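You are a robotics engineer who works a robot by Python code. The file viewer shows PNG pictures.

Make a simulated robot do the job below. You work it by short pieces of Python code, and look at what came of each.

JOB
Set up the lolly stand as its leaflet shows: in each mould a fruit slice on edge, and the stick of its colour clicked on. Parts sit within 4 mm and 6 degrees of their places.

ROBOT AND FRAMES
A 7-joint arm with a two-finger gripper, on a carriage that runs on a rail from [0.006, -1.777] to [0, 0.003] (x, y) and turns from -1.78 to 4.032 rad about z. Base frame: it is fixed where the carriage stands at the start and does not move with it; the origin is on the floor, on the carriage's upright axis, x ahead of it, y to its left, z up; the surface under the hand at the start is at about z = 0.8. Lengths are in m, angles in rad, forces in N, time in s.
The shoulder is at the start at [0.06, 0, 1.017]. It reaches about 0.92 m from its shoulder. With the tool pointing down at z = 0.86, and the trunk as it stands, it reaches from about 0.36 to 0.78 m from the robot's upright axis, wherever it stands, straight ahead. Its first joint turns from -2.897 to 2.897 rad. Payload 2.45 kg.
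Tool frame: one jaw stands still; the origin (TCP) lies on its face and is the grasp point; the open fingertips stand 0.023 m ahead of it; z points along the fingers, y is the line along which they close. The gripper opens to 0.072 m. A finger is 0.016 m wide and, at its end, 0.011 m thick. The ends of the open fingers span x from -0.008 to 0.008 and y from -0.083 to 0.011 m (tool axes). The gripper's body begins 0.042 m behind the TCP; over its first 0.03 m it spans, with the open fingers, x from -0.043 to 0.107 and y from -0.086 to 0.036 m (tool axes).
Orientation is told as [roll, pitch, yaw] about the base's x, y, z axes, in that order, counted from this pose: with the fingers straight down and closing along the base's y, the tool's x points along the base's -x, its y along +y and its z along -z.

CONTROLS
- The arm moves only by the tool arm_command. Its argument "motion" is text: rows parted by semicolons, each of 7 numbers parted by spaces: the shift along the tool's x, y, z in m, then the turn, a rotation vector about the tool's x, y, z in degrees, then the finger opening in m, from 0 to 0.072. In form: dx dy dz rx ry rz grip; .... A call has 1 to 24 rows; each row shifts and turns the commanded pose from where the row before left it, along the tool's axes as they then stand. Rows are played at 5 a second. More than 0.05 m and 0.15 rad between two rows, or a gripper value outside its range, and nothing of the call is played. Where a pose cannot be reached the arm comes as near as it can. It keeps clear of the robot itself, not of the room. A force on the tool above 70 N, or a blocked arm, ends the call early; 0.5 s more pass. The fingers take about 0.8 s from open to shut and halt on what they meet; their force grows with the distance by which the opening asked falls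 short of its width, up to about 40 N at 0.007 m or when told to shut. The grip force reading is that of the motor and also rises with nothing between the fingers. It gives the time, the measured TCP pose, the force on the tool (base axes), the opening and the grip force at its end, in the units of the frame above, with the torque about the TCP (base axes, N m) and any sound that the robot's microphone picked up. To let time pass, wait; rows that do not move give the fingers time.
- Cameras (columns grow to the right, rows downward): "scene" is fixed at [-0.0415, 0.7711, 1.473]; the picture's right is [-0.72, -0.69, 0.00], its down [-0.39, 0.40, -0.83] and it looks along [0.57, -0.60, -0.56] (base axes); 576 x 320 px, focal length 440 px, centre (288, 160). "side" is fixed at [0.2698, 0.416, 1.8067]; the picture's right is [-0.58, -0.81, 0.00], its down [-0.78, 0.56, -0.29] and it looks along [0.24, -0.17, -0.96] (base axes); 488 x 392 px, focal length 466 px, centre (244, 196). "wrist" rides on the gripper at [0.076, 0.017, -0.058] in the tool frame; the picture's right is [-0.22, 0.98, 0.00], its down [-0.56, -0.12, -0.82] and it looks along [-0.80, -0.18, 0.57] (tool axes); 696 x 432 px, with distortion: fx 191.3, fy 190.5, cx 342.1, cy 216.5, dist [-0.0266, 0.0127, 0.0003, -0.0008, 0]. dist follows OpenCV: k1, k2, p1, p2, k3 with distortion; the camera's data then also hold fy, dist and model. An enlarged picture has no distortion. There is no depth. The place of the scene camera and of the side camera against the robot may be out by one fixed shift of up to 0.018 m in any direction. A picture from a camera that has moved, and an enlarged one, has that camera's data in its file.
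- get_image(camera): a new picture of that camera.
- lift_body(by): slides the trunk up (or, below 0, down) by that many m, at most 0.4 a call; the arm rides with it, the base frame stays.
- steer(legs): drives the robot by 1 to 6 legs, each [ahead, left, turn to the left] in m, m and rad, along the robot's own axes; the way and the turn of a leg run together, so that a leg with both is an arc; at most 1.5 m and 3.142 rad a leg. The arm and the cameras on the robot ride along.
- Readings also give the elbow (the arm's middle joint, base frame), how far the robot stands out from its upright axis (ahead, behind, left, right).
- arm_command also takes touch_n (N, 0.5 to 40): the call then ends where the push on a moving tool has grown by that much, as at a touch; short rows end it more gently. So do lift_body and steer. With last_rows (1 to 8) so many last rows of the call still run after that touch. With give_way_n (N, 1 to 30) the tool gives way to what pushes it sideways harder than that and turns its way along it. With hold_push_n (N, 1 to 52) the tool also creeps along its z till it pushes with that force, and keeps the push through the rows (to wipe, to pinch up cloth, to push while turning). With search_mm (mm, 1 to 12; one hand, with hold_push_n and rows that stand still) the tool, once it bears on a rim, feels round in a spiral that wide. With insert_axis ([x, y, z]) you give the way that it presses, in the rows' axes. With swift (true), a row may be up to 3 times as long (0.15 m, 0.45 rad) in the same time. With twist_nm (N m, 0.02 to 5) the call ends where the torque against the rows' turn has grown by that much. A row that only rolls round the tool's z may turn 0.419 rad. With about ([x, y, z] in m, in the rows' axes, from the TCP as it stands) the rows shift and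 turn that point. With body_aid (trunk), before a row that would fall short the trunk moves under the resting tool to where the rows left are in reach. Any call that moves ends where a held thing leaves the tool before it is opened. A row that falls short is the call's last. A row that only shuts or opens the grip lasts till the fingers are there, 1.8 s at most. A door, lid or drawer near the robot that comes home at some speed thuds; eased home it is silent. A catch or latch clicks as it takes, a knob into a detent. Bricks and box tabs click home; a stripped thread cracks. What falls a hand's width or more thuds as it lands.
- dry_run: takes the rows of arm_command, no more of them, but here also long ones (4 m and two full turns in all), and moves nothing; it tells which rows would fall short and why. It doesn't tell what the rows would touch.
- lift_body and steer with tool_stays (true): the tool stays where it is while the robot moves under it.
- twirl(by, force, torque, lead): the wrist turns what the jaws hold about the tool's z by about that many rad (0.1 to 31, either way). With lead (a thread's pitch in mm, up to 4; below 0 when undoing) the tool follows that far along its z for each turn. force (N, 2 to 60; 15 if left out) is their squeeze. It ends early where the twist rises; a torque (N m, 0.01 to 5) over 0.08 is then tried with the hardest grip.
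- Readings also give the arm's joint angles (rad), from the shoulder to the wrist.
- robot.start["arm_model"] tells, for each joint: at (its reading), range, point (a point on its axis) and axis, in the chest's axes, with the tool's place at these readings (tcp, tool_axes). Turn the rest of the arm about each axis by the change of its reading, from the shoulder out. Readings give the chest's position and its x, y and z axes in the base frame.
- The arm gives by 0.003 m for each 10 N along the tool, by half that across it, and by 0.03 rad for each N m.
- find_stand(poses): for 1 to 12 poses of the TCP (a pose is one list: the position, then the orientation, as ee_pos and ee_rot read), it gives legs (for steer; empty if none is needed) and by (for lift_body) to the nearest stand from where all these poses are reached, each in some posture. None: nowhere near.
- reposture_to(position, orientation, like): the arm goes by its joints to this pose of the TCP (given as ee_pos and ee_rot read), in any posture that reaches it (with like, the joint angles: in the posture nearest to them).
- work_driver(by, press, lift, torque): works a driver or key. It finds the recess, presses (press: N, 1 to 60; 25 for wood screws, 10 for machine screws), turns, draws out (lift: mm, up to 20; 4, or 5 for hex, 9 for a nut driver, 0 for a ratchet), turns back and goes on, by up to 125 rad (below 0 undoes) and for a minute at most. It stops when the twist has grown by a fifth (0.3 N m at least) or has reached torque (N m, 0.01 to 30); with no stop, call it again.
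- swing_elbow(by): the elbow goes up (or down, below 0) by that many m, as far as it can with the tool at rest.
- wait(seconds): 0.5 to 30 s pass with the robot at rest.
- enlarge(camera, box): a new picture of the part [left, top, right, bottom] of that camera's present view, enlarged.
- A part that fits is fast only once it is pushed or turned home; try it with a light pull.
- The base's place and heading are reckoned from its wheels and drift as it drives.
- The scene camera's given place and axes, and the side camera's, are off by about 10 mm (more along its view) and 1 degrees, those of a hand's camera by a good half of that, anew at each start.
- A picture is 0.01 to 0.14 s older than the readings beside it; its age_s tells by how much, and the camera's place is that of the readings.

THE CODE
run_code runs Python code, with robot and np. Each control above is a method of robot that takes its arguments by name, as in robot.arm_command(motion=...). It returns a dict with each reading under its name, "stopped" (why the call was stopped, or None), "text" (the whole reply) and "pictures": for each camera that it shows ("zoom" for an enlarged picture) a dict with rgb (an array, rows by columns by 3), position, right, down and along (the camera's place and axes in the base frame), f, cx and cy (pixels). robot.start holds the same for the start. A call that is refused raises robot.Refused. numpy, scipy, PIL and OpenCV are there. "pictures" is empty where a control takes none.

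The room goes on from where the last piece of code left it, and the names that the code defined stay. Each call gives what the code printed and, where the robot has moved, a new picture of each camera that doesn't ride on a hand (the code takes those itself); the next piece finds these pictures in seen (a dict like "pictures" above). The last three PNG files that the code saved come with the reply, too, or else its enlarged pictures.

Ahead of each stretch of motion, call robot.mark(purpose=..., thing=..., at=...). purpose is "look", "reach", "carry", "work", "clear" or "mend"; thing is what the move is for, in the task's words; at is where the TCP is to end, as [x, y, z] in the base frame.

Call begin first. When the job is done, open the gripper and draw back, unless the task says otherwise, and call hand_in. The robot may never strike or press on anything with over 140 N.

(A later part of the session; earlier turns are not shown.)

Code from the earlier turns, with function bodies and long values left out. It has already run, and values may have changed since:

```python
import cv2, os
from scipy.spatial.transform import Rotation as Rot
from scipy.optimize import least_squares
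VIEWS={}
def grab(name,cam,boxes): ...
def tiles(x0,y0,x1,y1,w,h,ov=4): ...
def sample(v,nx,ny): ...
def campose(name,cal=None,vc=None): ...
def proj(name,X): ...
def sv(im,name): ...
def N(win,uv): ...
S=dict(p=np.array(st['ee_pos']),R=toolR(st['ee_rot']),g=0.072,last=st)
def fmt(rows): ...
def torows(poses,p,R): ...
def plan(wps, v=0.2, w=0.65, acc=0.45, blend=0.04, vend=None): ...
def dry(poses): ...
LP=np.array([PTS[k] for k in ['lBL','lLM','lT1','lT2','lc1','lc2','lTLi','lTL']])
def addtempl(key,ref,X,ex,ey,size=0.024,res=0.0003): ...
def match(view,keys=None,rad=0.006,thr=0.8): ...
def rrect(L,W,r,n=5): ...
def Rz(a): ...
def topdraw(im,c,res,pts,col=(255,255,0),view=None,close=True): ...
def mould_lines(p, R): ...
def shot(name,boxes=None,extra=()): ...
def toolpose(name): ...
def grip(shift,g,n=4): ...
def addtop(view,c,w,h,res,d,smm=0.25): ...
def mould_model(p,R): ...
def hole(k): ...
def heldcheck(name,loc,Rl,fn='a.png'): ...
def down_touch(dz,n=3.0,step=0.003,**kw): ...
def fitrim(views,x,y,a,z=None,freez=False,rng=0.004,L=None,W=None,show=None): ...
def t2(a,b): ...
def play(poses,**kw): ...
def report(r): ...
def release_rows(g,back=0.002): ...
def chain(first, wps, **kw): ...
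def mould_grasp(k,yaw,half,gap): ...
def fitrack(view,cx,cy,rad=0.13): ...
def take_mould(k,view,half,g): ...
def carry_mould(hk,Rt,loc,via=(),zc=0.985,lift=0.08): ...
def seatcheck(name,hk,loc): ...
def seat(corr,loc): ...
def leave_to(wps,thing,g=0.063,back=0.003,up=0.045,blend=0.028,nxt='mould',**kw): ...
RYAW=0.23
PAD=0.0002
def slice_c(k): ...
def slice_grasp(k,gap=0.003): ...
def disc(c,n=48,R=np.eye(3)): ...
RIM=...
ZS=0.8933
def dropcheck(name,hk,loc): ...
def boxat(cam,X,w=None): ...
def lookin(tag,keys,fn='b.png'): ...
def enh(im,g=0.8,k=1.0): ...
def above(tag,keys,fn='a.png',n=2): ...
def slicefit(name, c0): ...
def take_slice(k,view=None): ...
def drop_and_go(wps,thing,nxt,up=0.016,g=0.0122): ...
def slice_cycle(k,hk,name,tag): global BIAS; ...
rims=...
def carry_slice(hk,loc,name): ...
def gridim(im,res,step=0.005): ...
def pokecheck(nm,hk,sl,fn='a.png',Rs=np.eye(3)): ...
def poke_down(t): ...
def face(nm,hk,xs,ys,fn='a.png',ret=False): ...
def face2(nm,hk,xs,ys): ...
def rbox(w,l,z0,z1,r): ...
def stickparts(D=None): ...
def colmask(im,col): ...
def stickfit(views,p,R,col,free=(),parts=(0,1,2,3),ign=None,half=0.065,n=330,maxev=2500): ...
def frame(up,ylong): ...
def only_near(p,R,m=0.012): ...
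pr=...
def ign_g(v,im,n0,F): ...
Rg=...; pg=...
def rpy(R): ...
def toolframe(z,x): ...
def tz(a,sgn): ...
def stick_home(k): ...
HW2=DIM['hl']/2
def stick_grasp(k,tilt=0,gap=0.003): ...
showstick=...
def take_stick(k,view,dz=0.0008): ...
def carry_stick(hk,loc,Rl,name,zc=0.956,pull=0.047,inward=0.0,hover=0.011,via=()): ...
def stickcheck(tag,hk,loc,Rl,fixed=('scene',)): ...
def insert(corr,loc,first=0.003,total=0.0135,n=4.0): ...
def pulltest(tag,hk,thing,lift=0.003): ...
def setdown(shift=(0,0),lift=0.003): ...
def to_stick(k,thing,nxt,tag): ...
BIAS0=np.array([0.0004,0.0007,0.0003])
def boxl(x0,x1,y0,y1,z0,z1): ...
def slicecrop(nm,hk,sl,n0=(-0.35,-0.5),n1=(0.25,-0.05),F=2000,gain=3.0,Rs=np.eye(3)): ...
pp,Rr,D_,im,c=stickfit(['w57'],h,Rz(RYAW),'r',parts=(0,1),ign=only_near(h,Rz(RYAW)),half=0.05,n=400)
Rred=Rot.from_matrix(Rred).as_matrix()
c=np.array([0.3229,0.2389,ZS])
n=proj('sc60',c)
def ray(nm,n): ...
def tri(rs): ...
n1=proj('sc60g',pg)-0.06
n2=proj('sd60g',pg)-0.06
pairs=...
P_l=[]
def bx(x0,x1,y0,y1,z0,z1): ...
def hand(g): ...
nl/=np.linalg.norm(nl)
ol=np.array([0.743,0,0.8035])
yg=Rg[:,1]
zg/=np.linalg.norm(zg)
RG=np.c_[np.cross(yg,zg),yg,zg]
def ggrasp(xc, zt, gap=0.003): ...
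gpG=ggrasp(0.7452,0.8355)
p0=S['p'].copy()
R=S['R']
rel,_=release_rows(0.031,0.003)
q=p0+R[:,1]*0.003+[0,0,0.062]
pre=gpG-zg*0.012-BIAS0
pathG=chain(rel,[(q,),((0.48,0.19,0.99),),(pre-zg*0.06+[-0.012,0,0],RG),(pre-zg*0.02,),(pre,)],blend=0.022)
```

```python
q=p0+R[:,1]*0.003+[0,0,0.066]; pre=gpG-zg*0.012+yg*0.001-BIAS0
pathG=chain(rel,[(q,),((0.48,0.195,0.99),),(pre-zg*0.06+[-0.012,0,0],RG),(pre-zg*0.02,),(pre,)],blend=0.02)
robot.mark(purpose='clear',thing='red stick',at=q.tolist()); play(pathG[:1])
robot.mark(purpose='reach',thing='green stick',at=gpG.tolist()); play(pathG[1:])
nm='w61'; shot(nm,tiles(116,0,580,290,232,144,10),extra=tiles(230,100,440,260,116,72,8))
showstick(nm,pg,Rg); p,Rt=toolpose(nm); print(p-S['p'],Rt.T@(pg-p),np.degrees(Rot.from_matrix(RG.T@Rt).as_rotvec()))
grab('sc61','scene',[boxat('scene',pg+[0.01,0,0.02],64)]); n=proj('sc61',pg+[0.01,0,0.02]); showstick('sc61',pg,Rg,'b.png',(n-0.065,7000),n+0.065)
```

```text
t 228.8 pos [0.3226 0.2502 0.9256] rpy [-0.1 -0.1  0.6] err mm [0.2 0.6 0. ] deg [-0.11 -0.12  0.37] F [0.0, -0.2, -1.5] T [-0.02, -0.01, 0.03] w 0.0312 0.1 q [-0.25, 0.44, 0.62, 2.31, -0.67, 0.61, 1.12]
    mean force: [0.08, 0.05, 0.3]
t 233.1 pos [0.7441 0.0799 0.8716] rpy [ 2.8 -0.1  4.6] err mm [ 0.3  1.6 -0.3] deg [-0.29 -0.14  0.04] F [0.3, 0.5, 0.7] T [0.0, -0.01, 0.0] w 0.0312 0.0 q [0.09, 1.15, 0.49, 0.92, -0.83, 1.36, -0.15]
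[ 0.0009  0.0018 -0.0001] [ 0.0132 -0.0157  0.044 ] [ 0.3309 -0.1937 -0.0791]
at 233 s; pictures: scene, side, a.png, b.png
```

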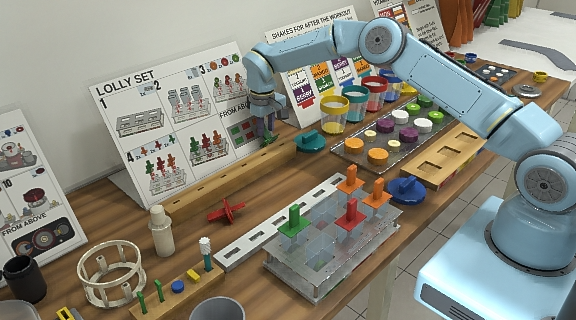

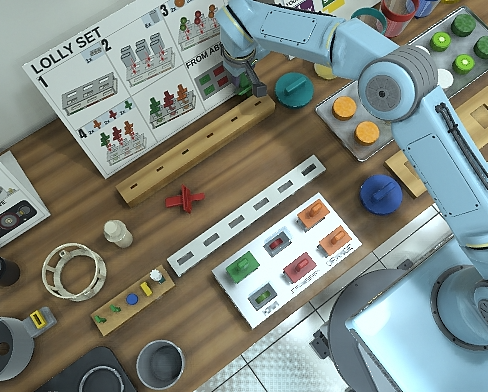

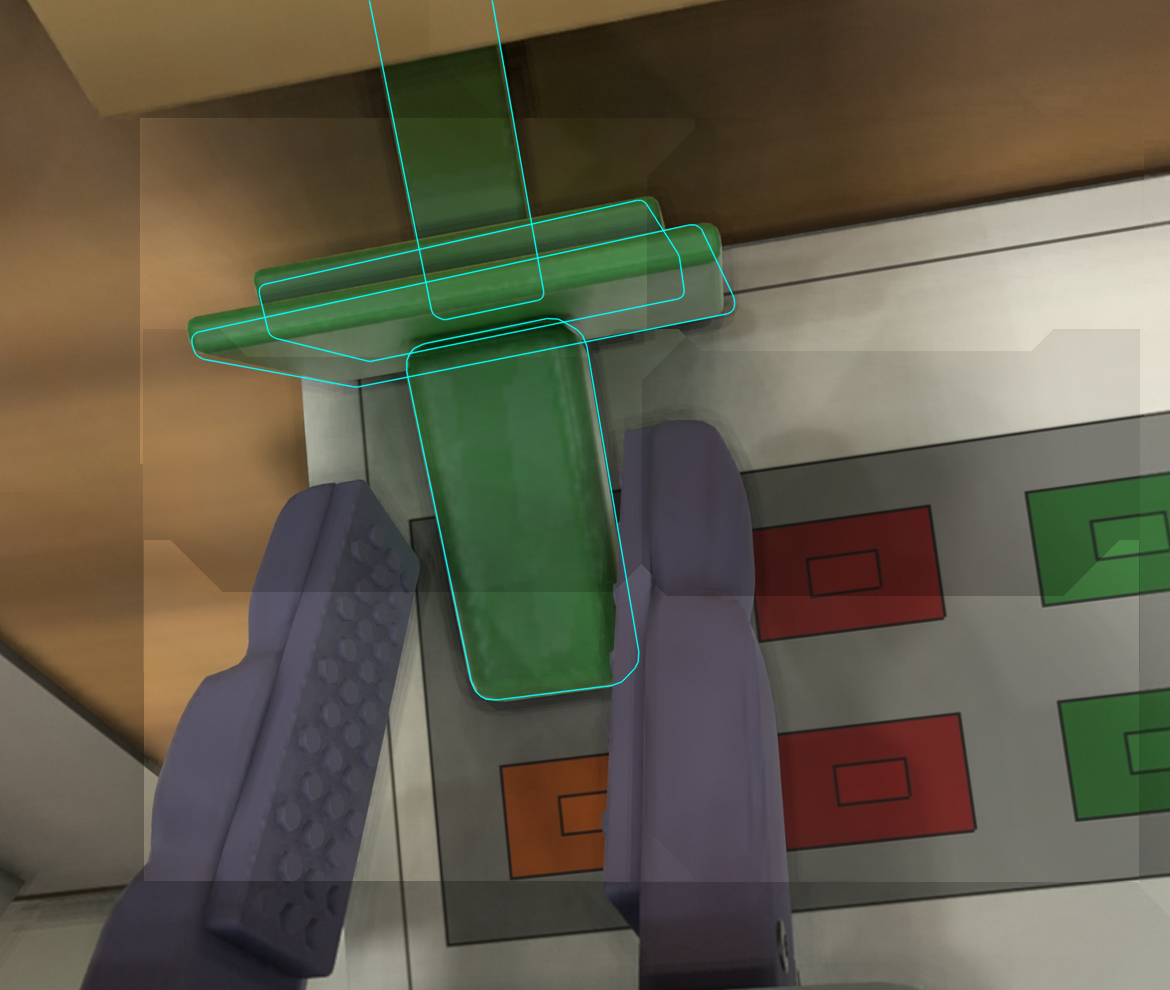

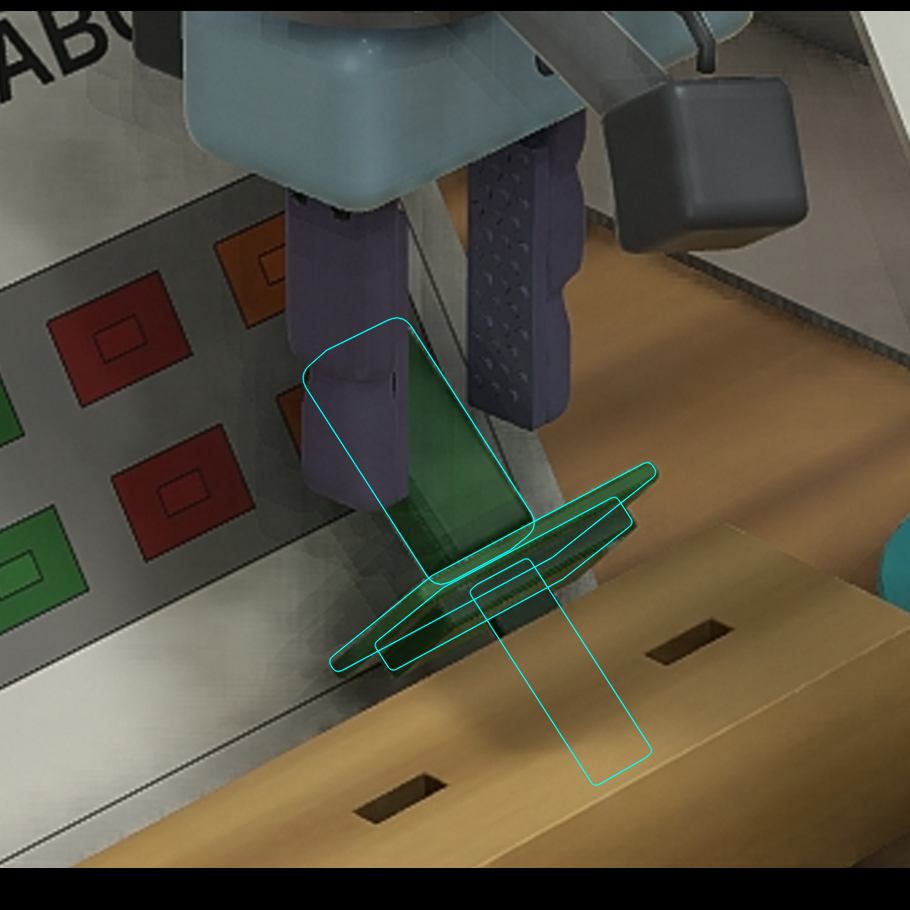

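```python
from scipy.ndimage import map_coordinates
def edgefit(views,p,R,col='g',parts=(0,1,2,3),iters=6,half=0.07,n=700,rng=0.0018,ign=None,mask=None,prior=0.02,free=None):
    # fit the silhouette of the stick to colour edges, robustly
    data=[]
    for v in views:
        o,Rc=campose(v); c=(p-o)@Rc; w=half/c[2]*np.sqrt(1+(c[0]**2+c[1]**2)/c[2]**2); F=n/(2*w); n0=c[:2]/c[2]-w
        X,Y=np.meshgrid(n0[0]+(np.arange(n)+.5)/F,n0[1]+(np.arange(n)+.5)/F); im=sample(VIEWS[v],X,Y)
        a=cv2.GaussianBlur(im.astype(np.float32),(0,0),1.0)+6
        m=np.log(a[...,1]/a[...,0]) if col=='g' else np.log(a[...,0]/a[...,1])
        data.append((v,o,Rc,n0,F,im,m,F/c[2]))
    SP=stickparts()
    def pr_(Xs,d): c=(Xs-d[1])@d[2]; return (c[:,:2]/c[:,2:]-d[3])*d[4]-.5
    for it in range(iters):
        obs=[]
        for d in data:
            H_=[]
            for i in parts:
                uv=pr_(SP[i]@R.T+p,d); idx=cv2.convexHull(uv.astype(np.float32),returnPoints=False)[:,0]; H_.append((i,idx,uv[idx].astype(np.float32)))
            Xs=[];Ns=[];Ts=[];Ws=[]
            for i,idx,h in H_:
                cen=h.mean(0)
                for k in range(len(idx)):
                    a,b=h[k],h[(k+1)%len(idx)]; L=np.linalg.norm(b-a)
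                    if L<10: continue
                    nn=np.array([b[1]-a[1],a[0]-b[0]])/L; nn*=np.sign(nn@(a-cen))
                    for t in np.arange(4,L-3,5)/L:
                        X=SP[i][idx[k]]*(1-t)+SP[i][idx[(k+1)%len(idx)]]*t; u=pr_((X@R.T+p)[None],d)[0]
                        if any(cv2.pointPolygonTest(h2,(float(u[0]),float(u[1])),True)>-4 for j,_,h2 in H_ if j!=i): continue
                        if mask is not None and not mask(d[0],X@R.T+p,i): continue
                        r_=max(3,int(rng*d[7]*(1 if it<iters//2 else .55))); s=np.arange(-r_-2,r_+2.01,0.5)
                        pf=map_coordinates(d[6],[u[1]+s*nn[1],u[0]+s*nn[0]],order=1,mode='nearest'); gq=pf[:-8]-pf[8:]; j=np.argmax(gq)
                        if gq[j]<0.15 or j in (0,len(gq)-1): continue
                        Xs.append(X);Ns.append(nn);Ts.append(u+s[j+4]*nn)
            obs.append((np.array(Xs),np.array(Ns),np.array(Ts)))
        def pose(q):
            if free is not None: return free(q,p,R)
            return p+q[:3]/1000,Rot.from_rotvec(np.radians(q[3:6])).as_matrix()@R
        def res(q):
            pp,Rq=pose(q)
            return np.concatenate([((pr_(X@Rq.T+pp,d)-T)*N_).sum(1)/d[7]*1000 for (X,N_,T),d in zip(obs,data) if len(X)]+[q*prior])
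        s=least_squares(res,np.zeros(6),loss='soft_l1',f_scale=0.25); p,R=pose(s.x)
    ims=[]
    for (X,N_,T),d in zip(obs,data):
        im=d[5].copy()
        for i in parts: cv2.polylines(im,[np.round(cv2.convexHull(pr_(SP[i]@R.T+p,d).astype(np.float32))[:,0]*16).astype(np.int32)],True,(255,255,0),1,cv2.LINE_AA,4)
        for t in T: cv2.circle(im,(int(round(t[0])),int(round(t[1]))),1,(255,0,255),-1)
        ims.append(im)
    return p,R,np.hstack(ims),np.median(np.abs(s.fun)),[len(o[0]) for o in obs]
pg2,Rg2,im,e,cnt=edgefit(['sc60g','sd60g','w61'],pg,Rg,half=0.055,n=600)
print(pg2,Rg2,e,cnt,(pg2-pg)*1000,np.degrees(Rot.from_matrix(Rg.T@Rg2).as_rotvec())); sv(im,'a.png')
```

```text
[0.7319 0.0658 0.8274] [[ 0.6854 -0.0173  0.7279]
 [-0.0069  0.9995  0.0303]
 [-0.7281 -0.0258  0.685 ]] 0.20673076529445272 [180, 166, 156] [-0.9412  0.3124  0.2348] [-0.476   0.0572 -5.7663]
at 233 s; pictures: a.png
```

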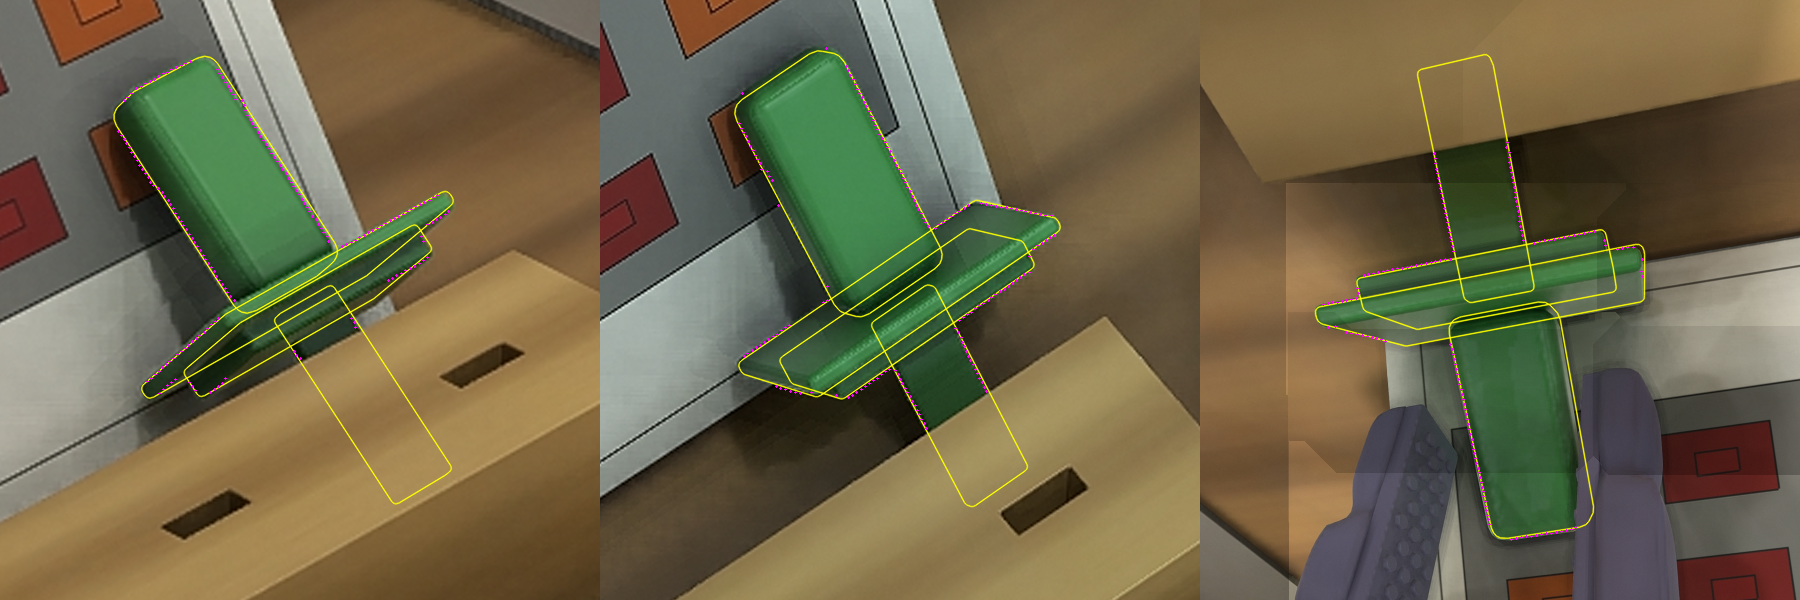

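```python
pg,Rg=pg2,Rg2
yg=Rg[:,1]; zg=np.array([0,0,-1.])-yg*(-yg[2]); zg/=np.linalg.norm(zg); RG=np.c_[np.cross(yg,zg),yg,zg]
gpG=ggrasp(0.7455,0.8348,gap=0.0); bias=np.array([0.0006,0.0014,0.0])
for k,P_ in hand(0.031).items():
    W=P_@RG.T+gpG; print(k,'leaflet',round(((W-ol)@nl).min()*1000,1),'plate',round((((W-pg)@Rg[:,2]).min()-0.003)*1000,1))
print(gpG,S['p'],np.degrees(rpy(RG)))
t1=gpG+yg*0.003-bias
robot.mark(purpose='reach',thing='green stick',at=gpG.tolist())
rows=plan([(t1,RG)],v=0.04,w=0.3)
rows+= [(t1-yg*0.0018,RG,0.024),(t1-yg*0.003,RG,0.018),(t1-yg*0.003,RG,0.015),(t1-yg*0.003,RG,0.015)]
play(rows)
nm='w62'; shot(nm,tiles(116,0,580,290,232,144,10),extra=tiles(230,100,440,260,116,72,8))
grab('sc62','scene',[boxat('scene',pg+[0.01,0,0.01])])
pg3,Rg3,im,e,cnt=edgefit(['sc62','w62'],pg,Rg,half=0.055,n=600,parts=(0,2,3,1),mask=lambda v,X,i: i!=1)
p,Rt=toolpose(nm); print(p-S['p'],pg3,(pg3-pg)*1000,np.degrees(Rot.from_matrix(Rg.T@Rg3).as_rotvec()),e,cnt); print(Rt.T@(pg3-p),Rt.T@Rg3); sv(im,'a.png')
```

```text
fix leaflet 6.4 plate 6.1
mov leaflet 6.3 plate 6.1
body leaflet 26.8 plate 41.2
box leaflet 8.7 plate 71.8
cam leaflet 105.2 plate -20.7
[0.7453 0.0778 0.8585] [0.7438 0.0783 0.8719] [-1.4785  0.      0.9926]
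t 234.9 pos [0.746  0.0792 0.8573] rpy [-1.7  0.3  1. ] err mm [ 1.3  2.8 -1.2] deg [-0.19  0.28  0.04] F [0.5, -1.2, 0.6] T [0.02, 0.02, 0.0] w 0.021 37.7 q [0.04, 1.17, 0.43, 0.9, -0.85, 1.37, -0.07]
    mean force: [0.05, -0.35, -0.07]
[0.001  0.0022 0.0002] [0.7315 0.0668 0.8281] [-0.3455  1.0103  0.7034] [-0.4937  0.0143 -0.3473] 0.10501566739227312 [78, 105]
[ 0.0143 -0.0107  0.0309] [[-0.6883  0.0009 -0.7254]
 [-0.0054  1.      0.0064]
 [ 0.7254  0.0084 -0.6883]]
at 235 s; pictures: scene, side, a.png
```

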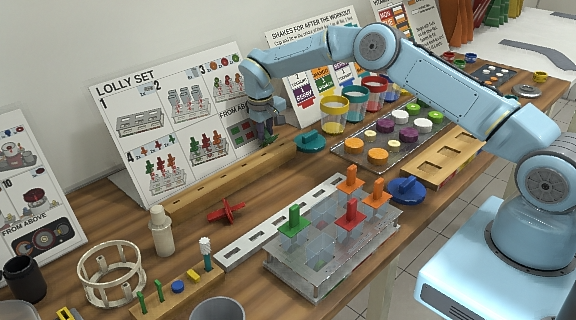

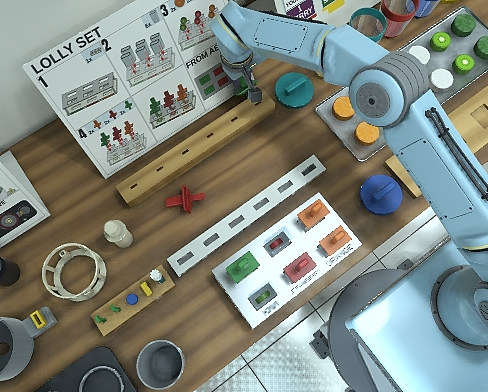

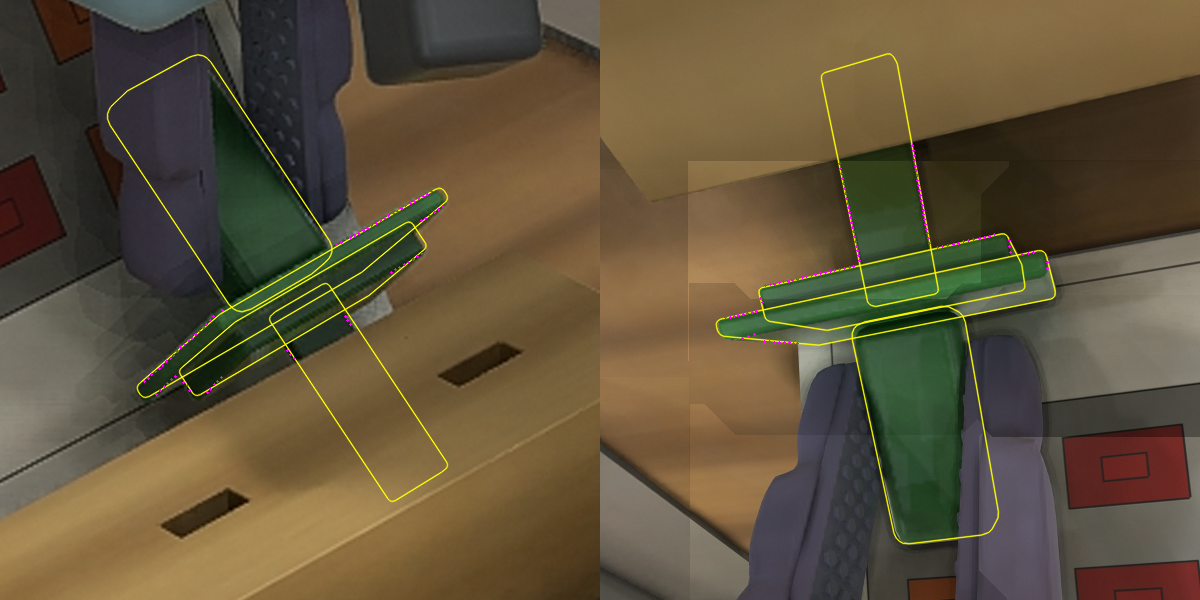

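```python
loc=Rt.T@(pg3-p); Rl=Rt.T@Rg3; loc[1]=-0.0108
rims('62r',keys=('Kn','Sf'))
above('62',['Kn','Sf'],'a.png',n=2)
o=RIM['Kn']; RtK=Rz((o[2]+RYAW)/2)@Rl.T; tgt=np.array([o[0],o[1],ZS])-RtK@loc-BIAS0; print(tgt,np.degrees(rpy(RtK)))
p0=S['p'].copy()
pathK=plan([(p0+[0.003,0,0.012],),(p0+[0.006,0,0.062],),((0.66,0.11,0.985),),((0.45,0.25,1.035),RtK),((tgt[0],tgt[1],1.032),),(tgt+[0,0,0.011],)],blend=0.03)
print(len(pathK))
r=robot.dry_run(motion=fmt(torows(pathK[:24],S['p'],S['R']))); print(r['text'])
r=robot.dry_run(motion=fmt(torows(pathK[1::2]+pathK[-1:],S['p'],S['R']))); print(r['text'])
for a,B_,g in pathK:
    tip=a+B_@(loc+Rl@[0,0,-0.041]); cam=(hand(0.02)['cam']@B_.T+a); print(np.round(a,3),round(np.degrees(rpy(B_)[1]),1),'tip',np.round(tip,3),'cam',np.round(cam[cam[:,2].argmin()],3))
```

```text
rack (array([-0.0007,  0.0001]), (np.float32(2.0), np.float32(2.8))) (array([-0.    ,  0.0002]), (np.float32(4.8), np.float32(5.3)))
Kn [0.3243 0.3254 0.0391 0.8936] [ 1.3017 -1.3663]
Sf [0.3906 0.2378 0.1775 0.8931] [ 1.1714 -1.4505]
[0.3113 0.3352 0.9247] [  0.5332 -46.5054   0.0599]
21
every row is in reach
every row is in reach
[0.747 0.076 0.867] 0.0 tip [0.703 0.063 0.808] cam [0.678 0.112 0.908]
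[0.749 0.076 0.892] 0.0 tip [0.705 0.063 0.833] cam [0.68  0.112 0.933]
[0.741 0.08  0.925] 0.0 tip [0.697 0.067 0.866] cam [0.673 0.116 0.966]
[0.713 0.09  0.947] 0.0 tip [0.669 0.077 0.888] cam [0.644 0.126 0.988]
[0.683 0.102 0.969] -0.0 tip [0.639 0.088 0.91 ] cam [0.575 0.137 1.01 ]
[0.652 0.116 0.986] -2.3 tip [0.611 0.103 0.925] cam [0.543 0.151 1.022]
[0.621 0.136 0.994] -8.7 tip [0.586 0.123 0.929] cam [0.508 0.171 1.019]
[0.589 0.157 1.002] -15.7 tip [0.563 0.145 0.933] cam [0.474 0.192 1.013]
[0.558 0.178 1.009] -22.7 tip [0.54  0.166 0.938] cam [0.442 0.213 1.006]
[0.526 0.199 1.017] -29.7 tip [0.517 0.188 0.944] cam [0.412 0.234 1.   ]
[0.494 0.22  1.024] -36.7 tip [0.495 0.209 0.951] cam [0.383 0.256 0.994]
[0.463 0.241 1.032] -43.4 tip [0.471 0.231 0.958] cam [0.356 0.239 0.989]
[0.43  0.262 1.034] -46.4 tip [0.443 0.251 0.962] cam [0.326 0.259 0.986]
[0.397 0.282 1.034] -46.5 tip [0.41  0.272 0.961] cam [0.293 0.28  0.985]
[0.365 0.302 1.033] -46.5 tip [0.377 0.292 0.96 ] cam [0.26  0.3   0.984]
[0.332 0.323 1.032] -46.5 tip [0.345 0.312 0.959] cam [0.228 0.32  0.983]
[0.313 0.334 1.015] -46.5 tip [0.326 0.324 0.943] cam [0.209 0.332 0.967]
[0.311 0.335 0.982] -46.5 tip [0.324 0.325 0.909] cam [0.207 0.333 0.933]
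[0.311 0.335 0.956] -46.5 tip [0.324 0.325 0.884] cam [0.207 0.333 0.908]
[0.311 0.335 0.941] -46.5 tip [0.324 0.325 0.868] cam [0.207 0.333 0.892]
[0.311 0.335 0.936] -46.5 tip [0.324 0.325 0.863] cam [0.207 0.333 0.887]
at 235 s; pictures: scene, side, b.png, a.png
```

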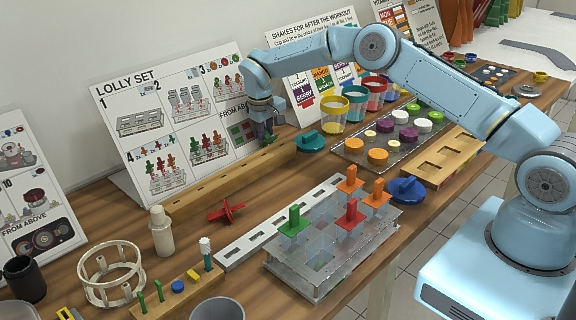

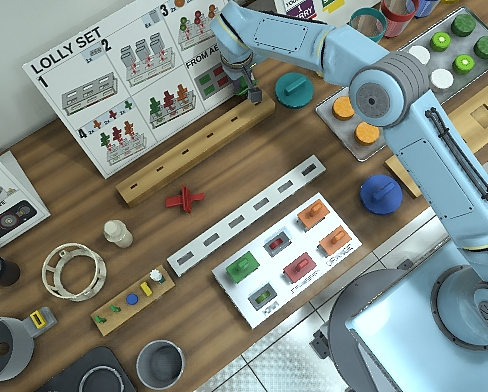

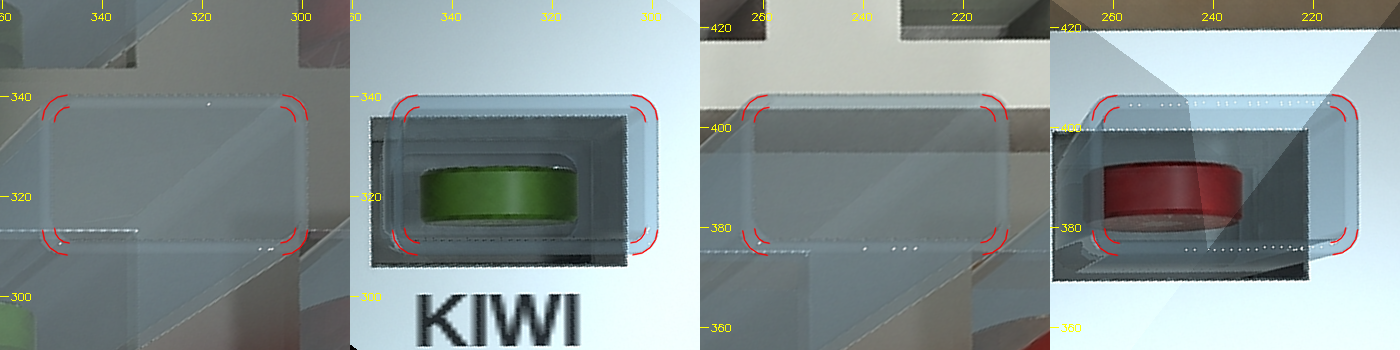

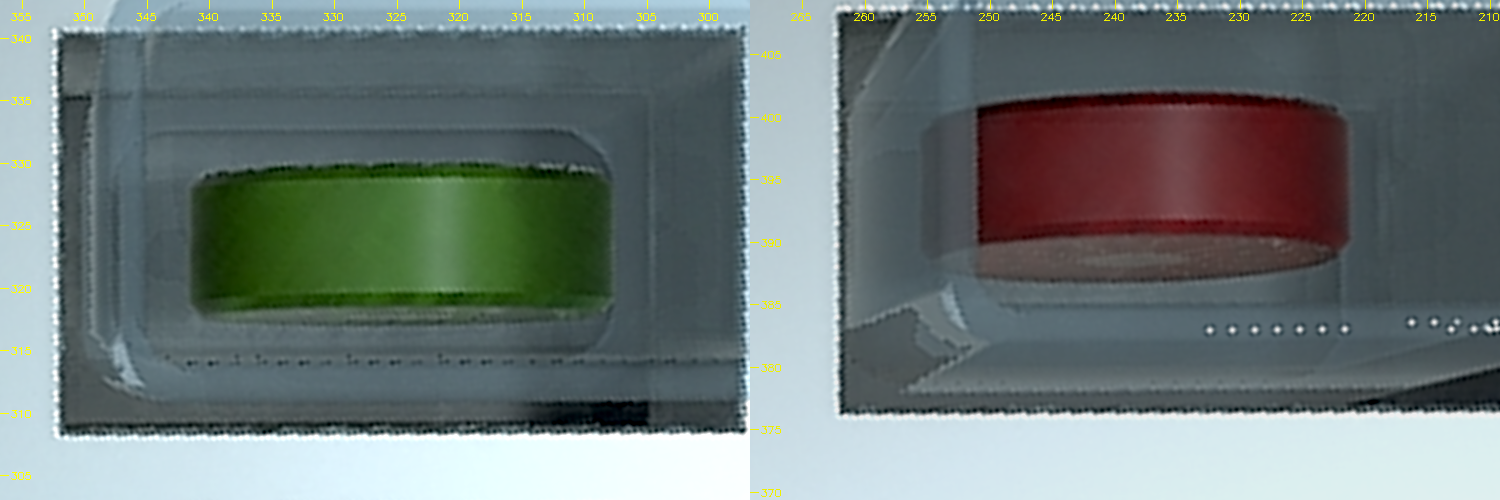

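```python
robot.mark(purpose='carry',thing='green stick',at=tgt.tolist())
play(pathK)
def stickcheck2(tag,hk,loc,Rl,col):
    nm='w'+tag; shot(nm,tiles(116,0,580,290,232,144,10),extra=tiles(230,60,440,260,116,72,8))
    p,Rt=toolpose(nm); o=RIM[hk]; ps=p+Rt@loc; Rs=Rt@Rl
    grab('sc'+tag,'scene',[boxat('scene',ps+[0,0,-0.005])]); grab('sd'+tag,'side',[boxat('side',ps+[0,0,-0.005])])
    try: d,q=fitrack(nm,*hole(hk))
    except Exception as e: d,q=np.zeros(2),str(e)
    rc=np.array([o[0]+d[0],o[1]+d[1],ZS]); print('rack',d,q,'stick - rim mm',(ps-rc)*1000,'tilt',np.degrees(Rot.from_matrix(Rs).as_rotvec()))
    showstick(nm,ps,Rs,win=((-0.75,-0.95),850),end=(0.55,0.25),extra=mould_lines(rc,Rz(o[2])))
    n=proj('sc'+tag,ps+[0,0,-0.005]); showstick('sc'+tag,ps-[d[0],d[1],0],Rs,'b.png',(n-0.058,7000),n+0.058,extra=mould_lines(np.array([o[0],o[1],ZS]),Rz(o[2])))
    n=proj('sd'+tag,ps+[0,0,-0.005]); showstick('sd'+tag,ps-[d[0],d[1],0],Rs,'c.png',(n-0.05,7000),n+0.05,extra=mould_lines(np.array([o[0],o[1],ZS]),Rz(o[2])))
    return ps,Rs,rc
ps,Rs_,rc=stickcheck2('63','Kn',loc,Rl,'g')
```

```text
t 239.5 pos [0.3112 0.3346 0.9335] rpy [  0.2 -46.4   0.3] err mm [-0.1 -0.6 -2.2] deg [-0.21  0.1   0.06] F [-0.4, 0.3, -0.4] T [-0.03, 0.02, 0.03] w 0.021 37.6 q [-0.94, 0.51, 0.35, 2.36, -1.94, 1.07, 2.42]
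rack [ 0.0013 -0.0001] (np.float32(7.9), np.float32(2.7)) stick - rim mm [-1.3473 -0.2673  8.6269] tilt [-0.2631 -0.019   0.325 ]
at 240 s; pictures: scene, side, a.png, b.png, c.png
```

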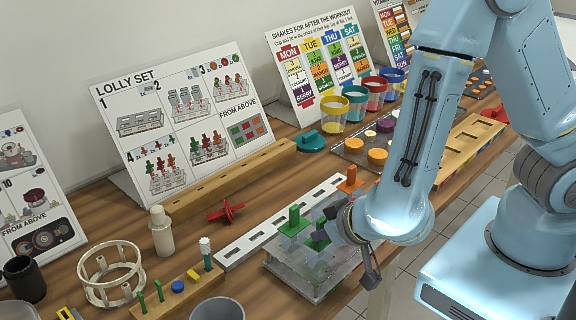

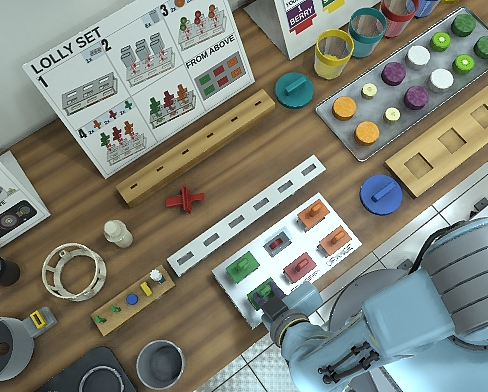

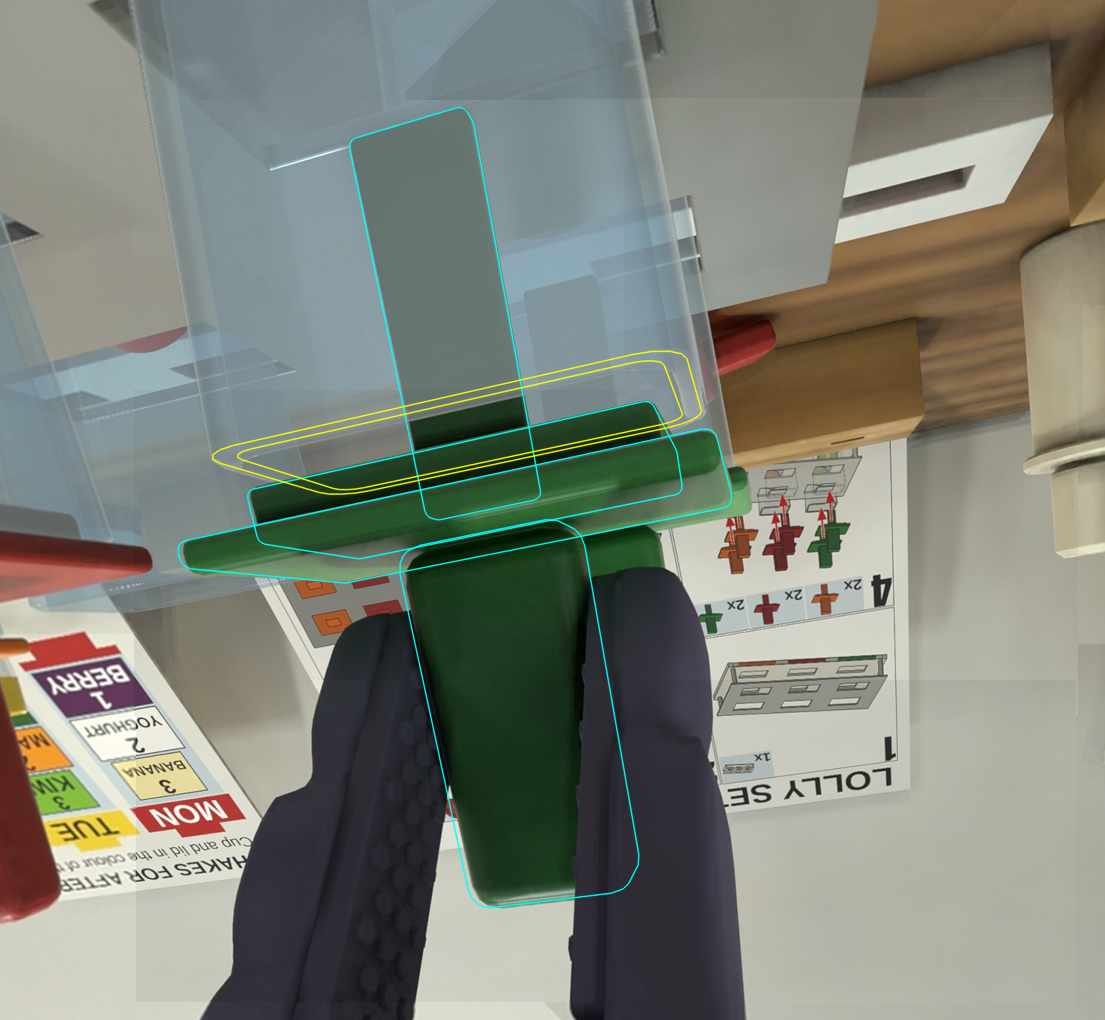

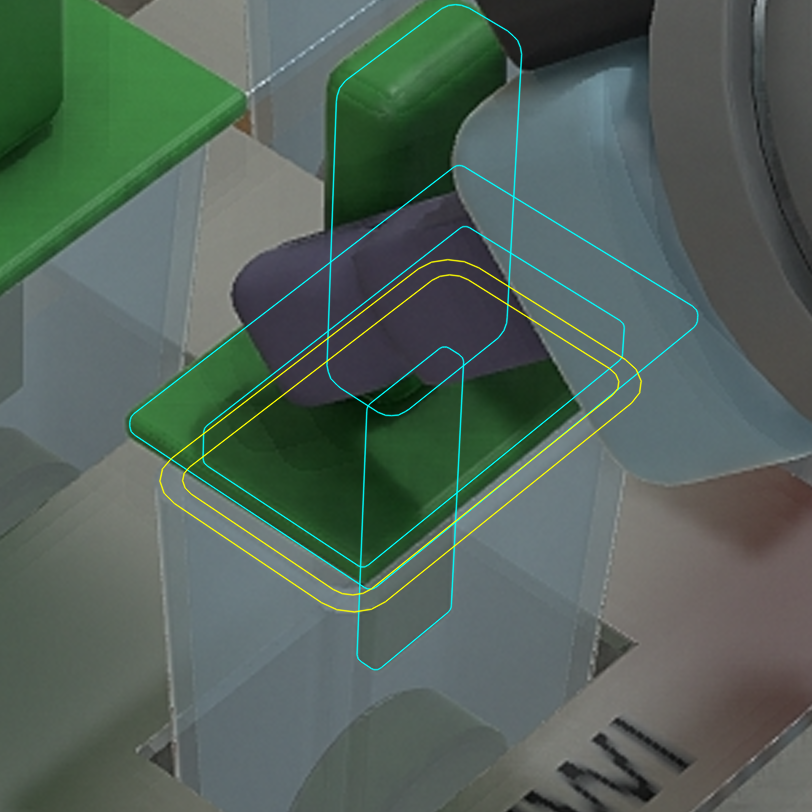

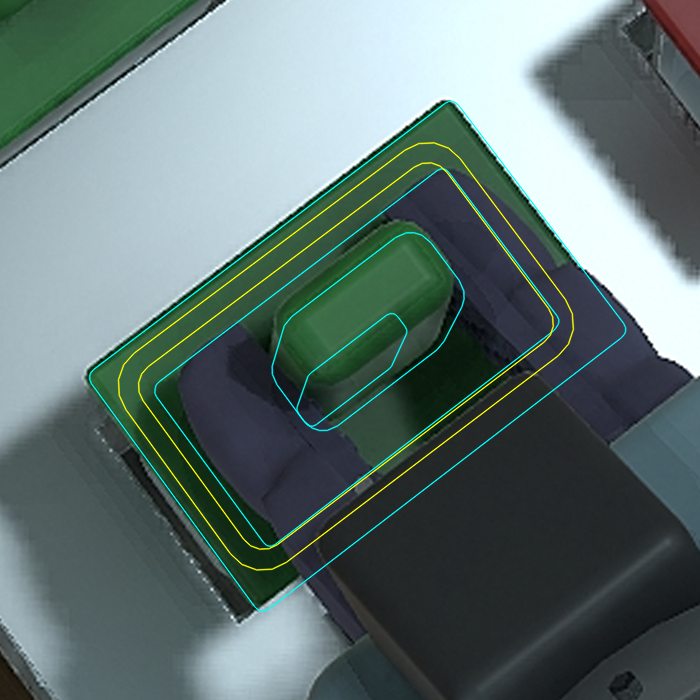

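```python
p1,R1,im,e,cnt=edgefit(['sc63','sd63'],ps-[0.001,0,0],Rs_,half=0.055,n=700,parts=(0,1),iters=8,rng=0.0025)
print(p1,(p1-[RIM['Kn'][0],RIM['Kn'][1],ZS])*1000,np.degrees(Rot.from_matrix(R1).as_rotvec()),e,cnt); sv(im,'a.png')
p2,R2,im,e,cnt=edgefit(['w63'],ps,Rs_,half=0.055,n=700,iters=6,mask=lambda v,X,i: i!=1 or X[2]>0.945)
print(p2,(p2-rc)*1000,np.degrees(Rot.from_matrix(R2).as_rotvec()),e,cnt); sv(im,'b.png')
```

```text
[0.3235 0.3254 0.902 ] [-0.8583  0.0458  8.7323] [0.5745 1.8963 0.3849] 0.07775593574314457 [137, 147]
[0.3269 0.3243 0.9013] [ 1.2721 -1.0098  7.9927] [-1.0537  0.0513 -2.5509] 0.09449970503234584 [99]
at 240 s; pictures: a.png, b.png
```

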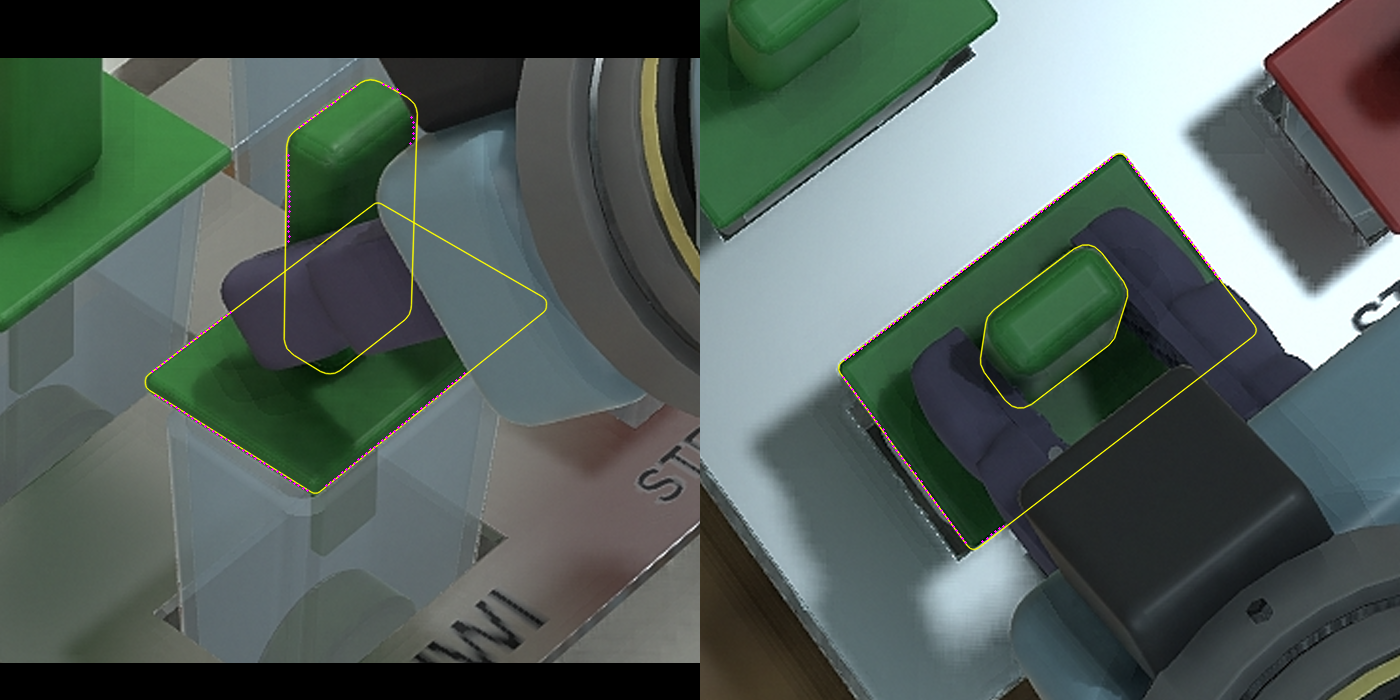

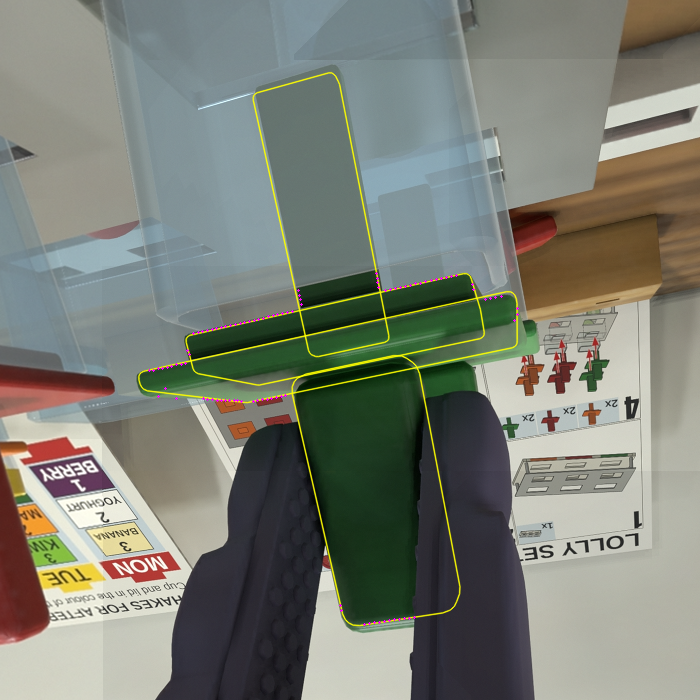

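```python
c=np.array([0.3895,0.3270,ZS]); grab('sc63k','scene',[boxat('scene',c+[0,0,0.01])]); grab('sd63k','side',[boxat('side',c+[0,0,0.01])])
pk,Rk,im,e,cnt=edgefit(['sc63k','sd63k'],c,Rz(0.4),half=0.055,n=700,parts=(0,1),iters=8,rng=0.0025)
print(pk,(pk[:2]-hole('Kf'))*1000,(pk[2]-ZS)*1000,np.degrees(Rot.from_matrix(Rk).as_rotvec()),e,cnt); sv(im,'a.png')
```

```text
[0.3887 0.3278 0.8952] [-0.3281  0.7936] 1.8994442900600594 [0.0614 0.4982 0.6961] 0.08068082520894379 [222, 221]
at 240 s; pictures: a.png
```

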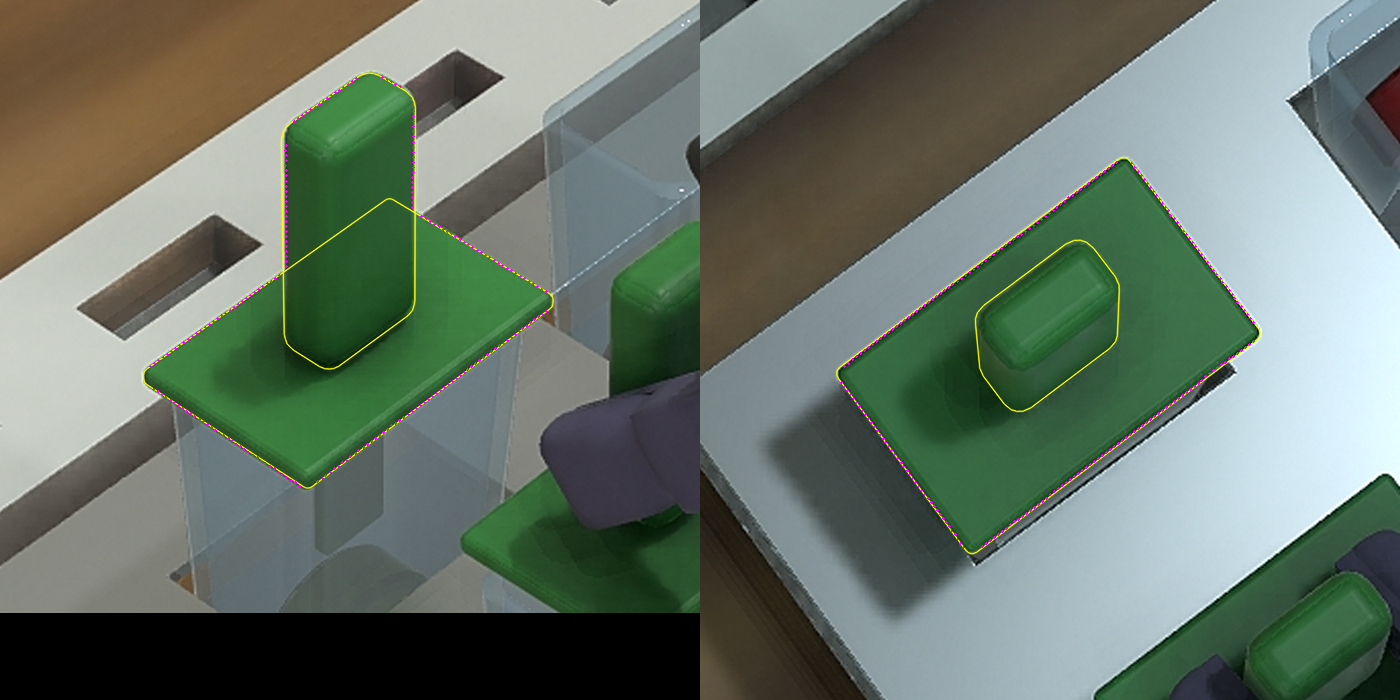

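```python
def insert2(dxy,rot,loc,zs,n=4.0):
    p0=S['p'].copy(); R0_=S['R']; o=p0+R0_@loc; rows=[]
    for i,z in enumerate(zs):
        u=min(1,(i+1)/2); Rn=Rot.from_rotvec(np.radians(rot)*u).as_matrix()@R0_
        rows.append((o+np.array([dxy[0]*u,dxy[1]*u,-z])-Rn@loc,Rn,S['g']))
    return play(rows,touch_n=n)
robot.mark(purpose='work',thing='green stick',at=(S['p']+[0,0,-0.008]).tolist())
r=insert2((0.0007,0.0),np.array([-0.5,-1.5,-0.2]),loc,np.r_[0.0008,np.arange(0.002,0.0126,0.0015)])
if 'snap' in r['text']:
    pulltest('64','Kn','green stick')
```

```text
t 241.6 pos [0.311  0.3351 0.9277] rpy [ -0.2 -48.1   0.7] err mm [-0.2 -0.4  0. ] deg [ 0.03 -0.07  0.31] F [0.3, 0.8, 0.2] T [0.09, 0.03, 0.02] w 0.021 37.5 q [-0.96, 0.53, 0.34, 2.36, -1.98, 1.11, 2.46]
    heard: snap
    stopped in row 8: the force on the tool changed by as much as was asked; the commanded pose now lies on the row's line, as far along as the tool got
t 242.3 pos [0.3108 0.3361 0.9305] rpy [ -0.2 -48.1   0.9] err mm [-0.4  0.6 -0.2] deg [-0.01 -0.07  0.44] F [-0.2, 0.8, -0.7] T [0.01, -0.01, -0.02] w 0.021 37.9 q [-0.96, 0.53, 0.34, 2.36, -1.97, 1.11, 2.44]
at 242 s; pictures: scene, side, a.png
```

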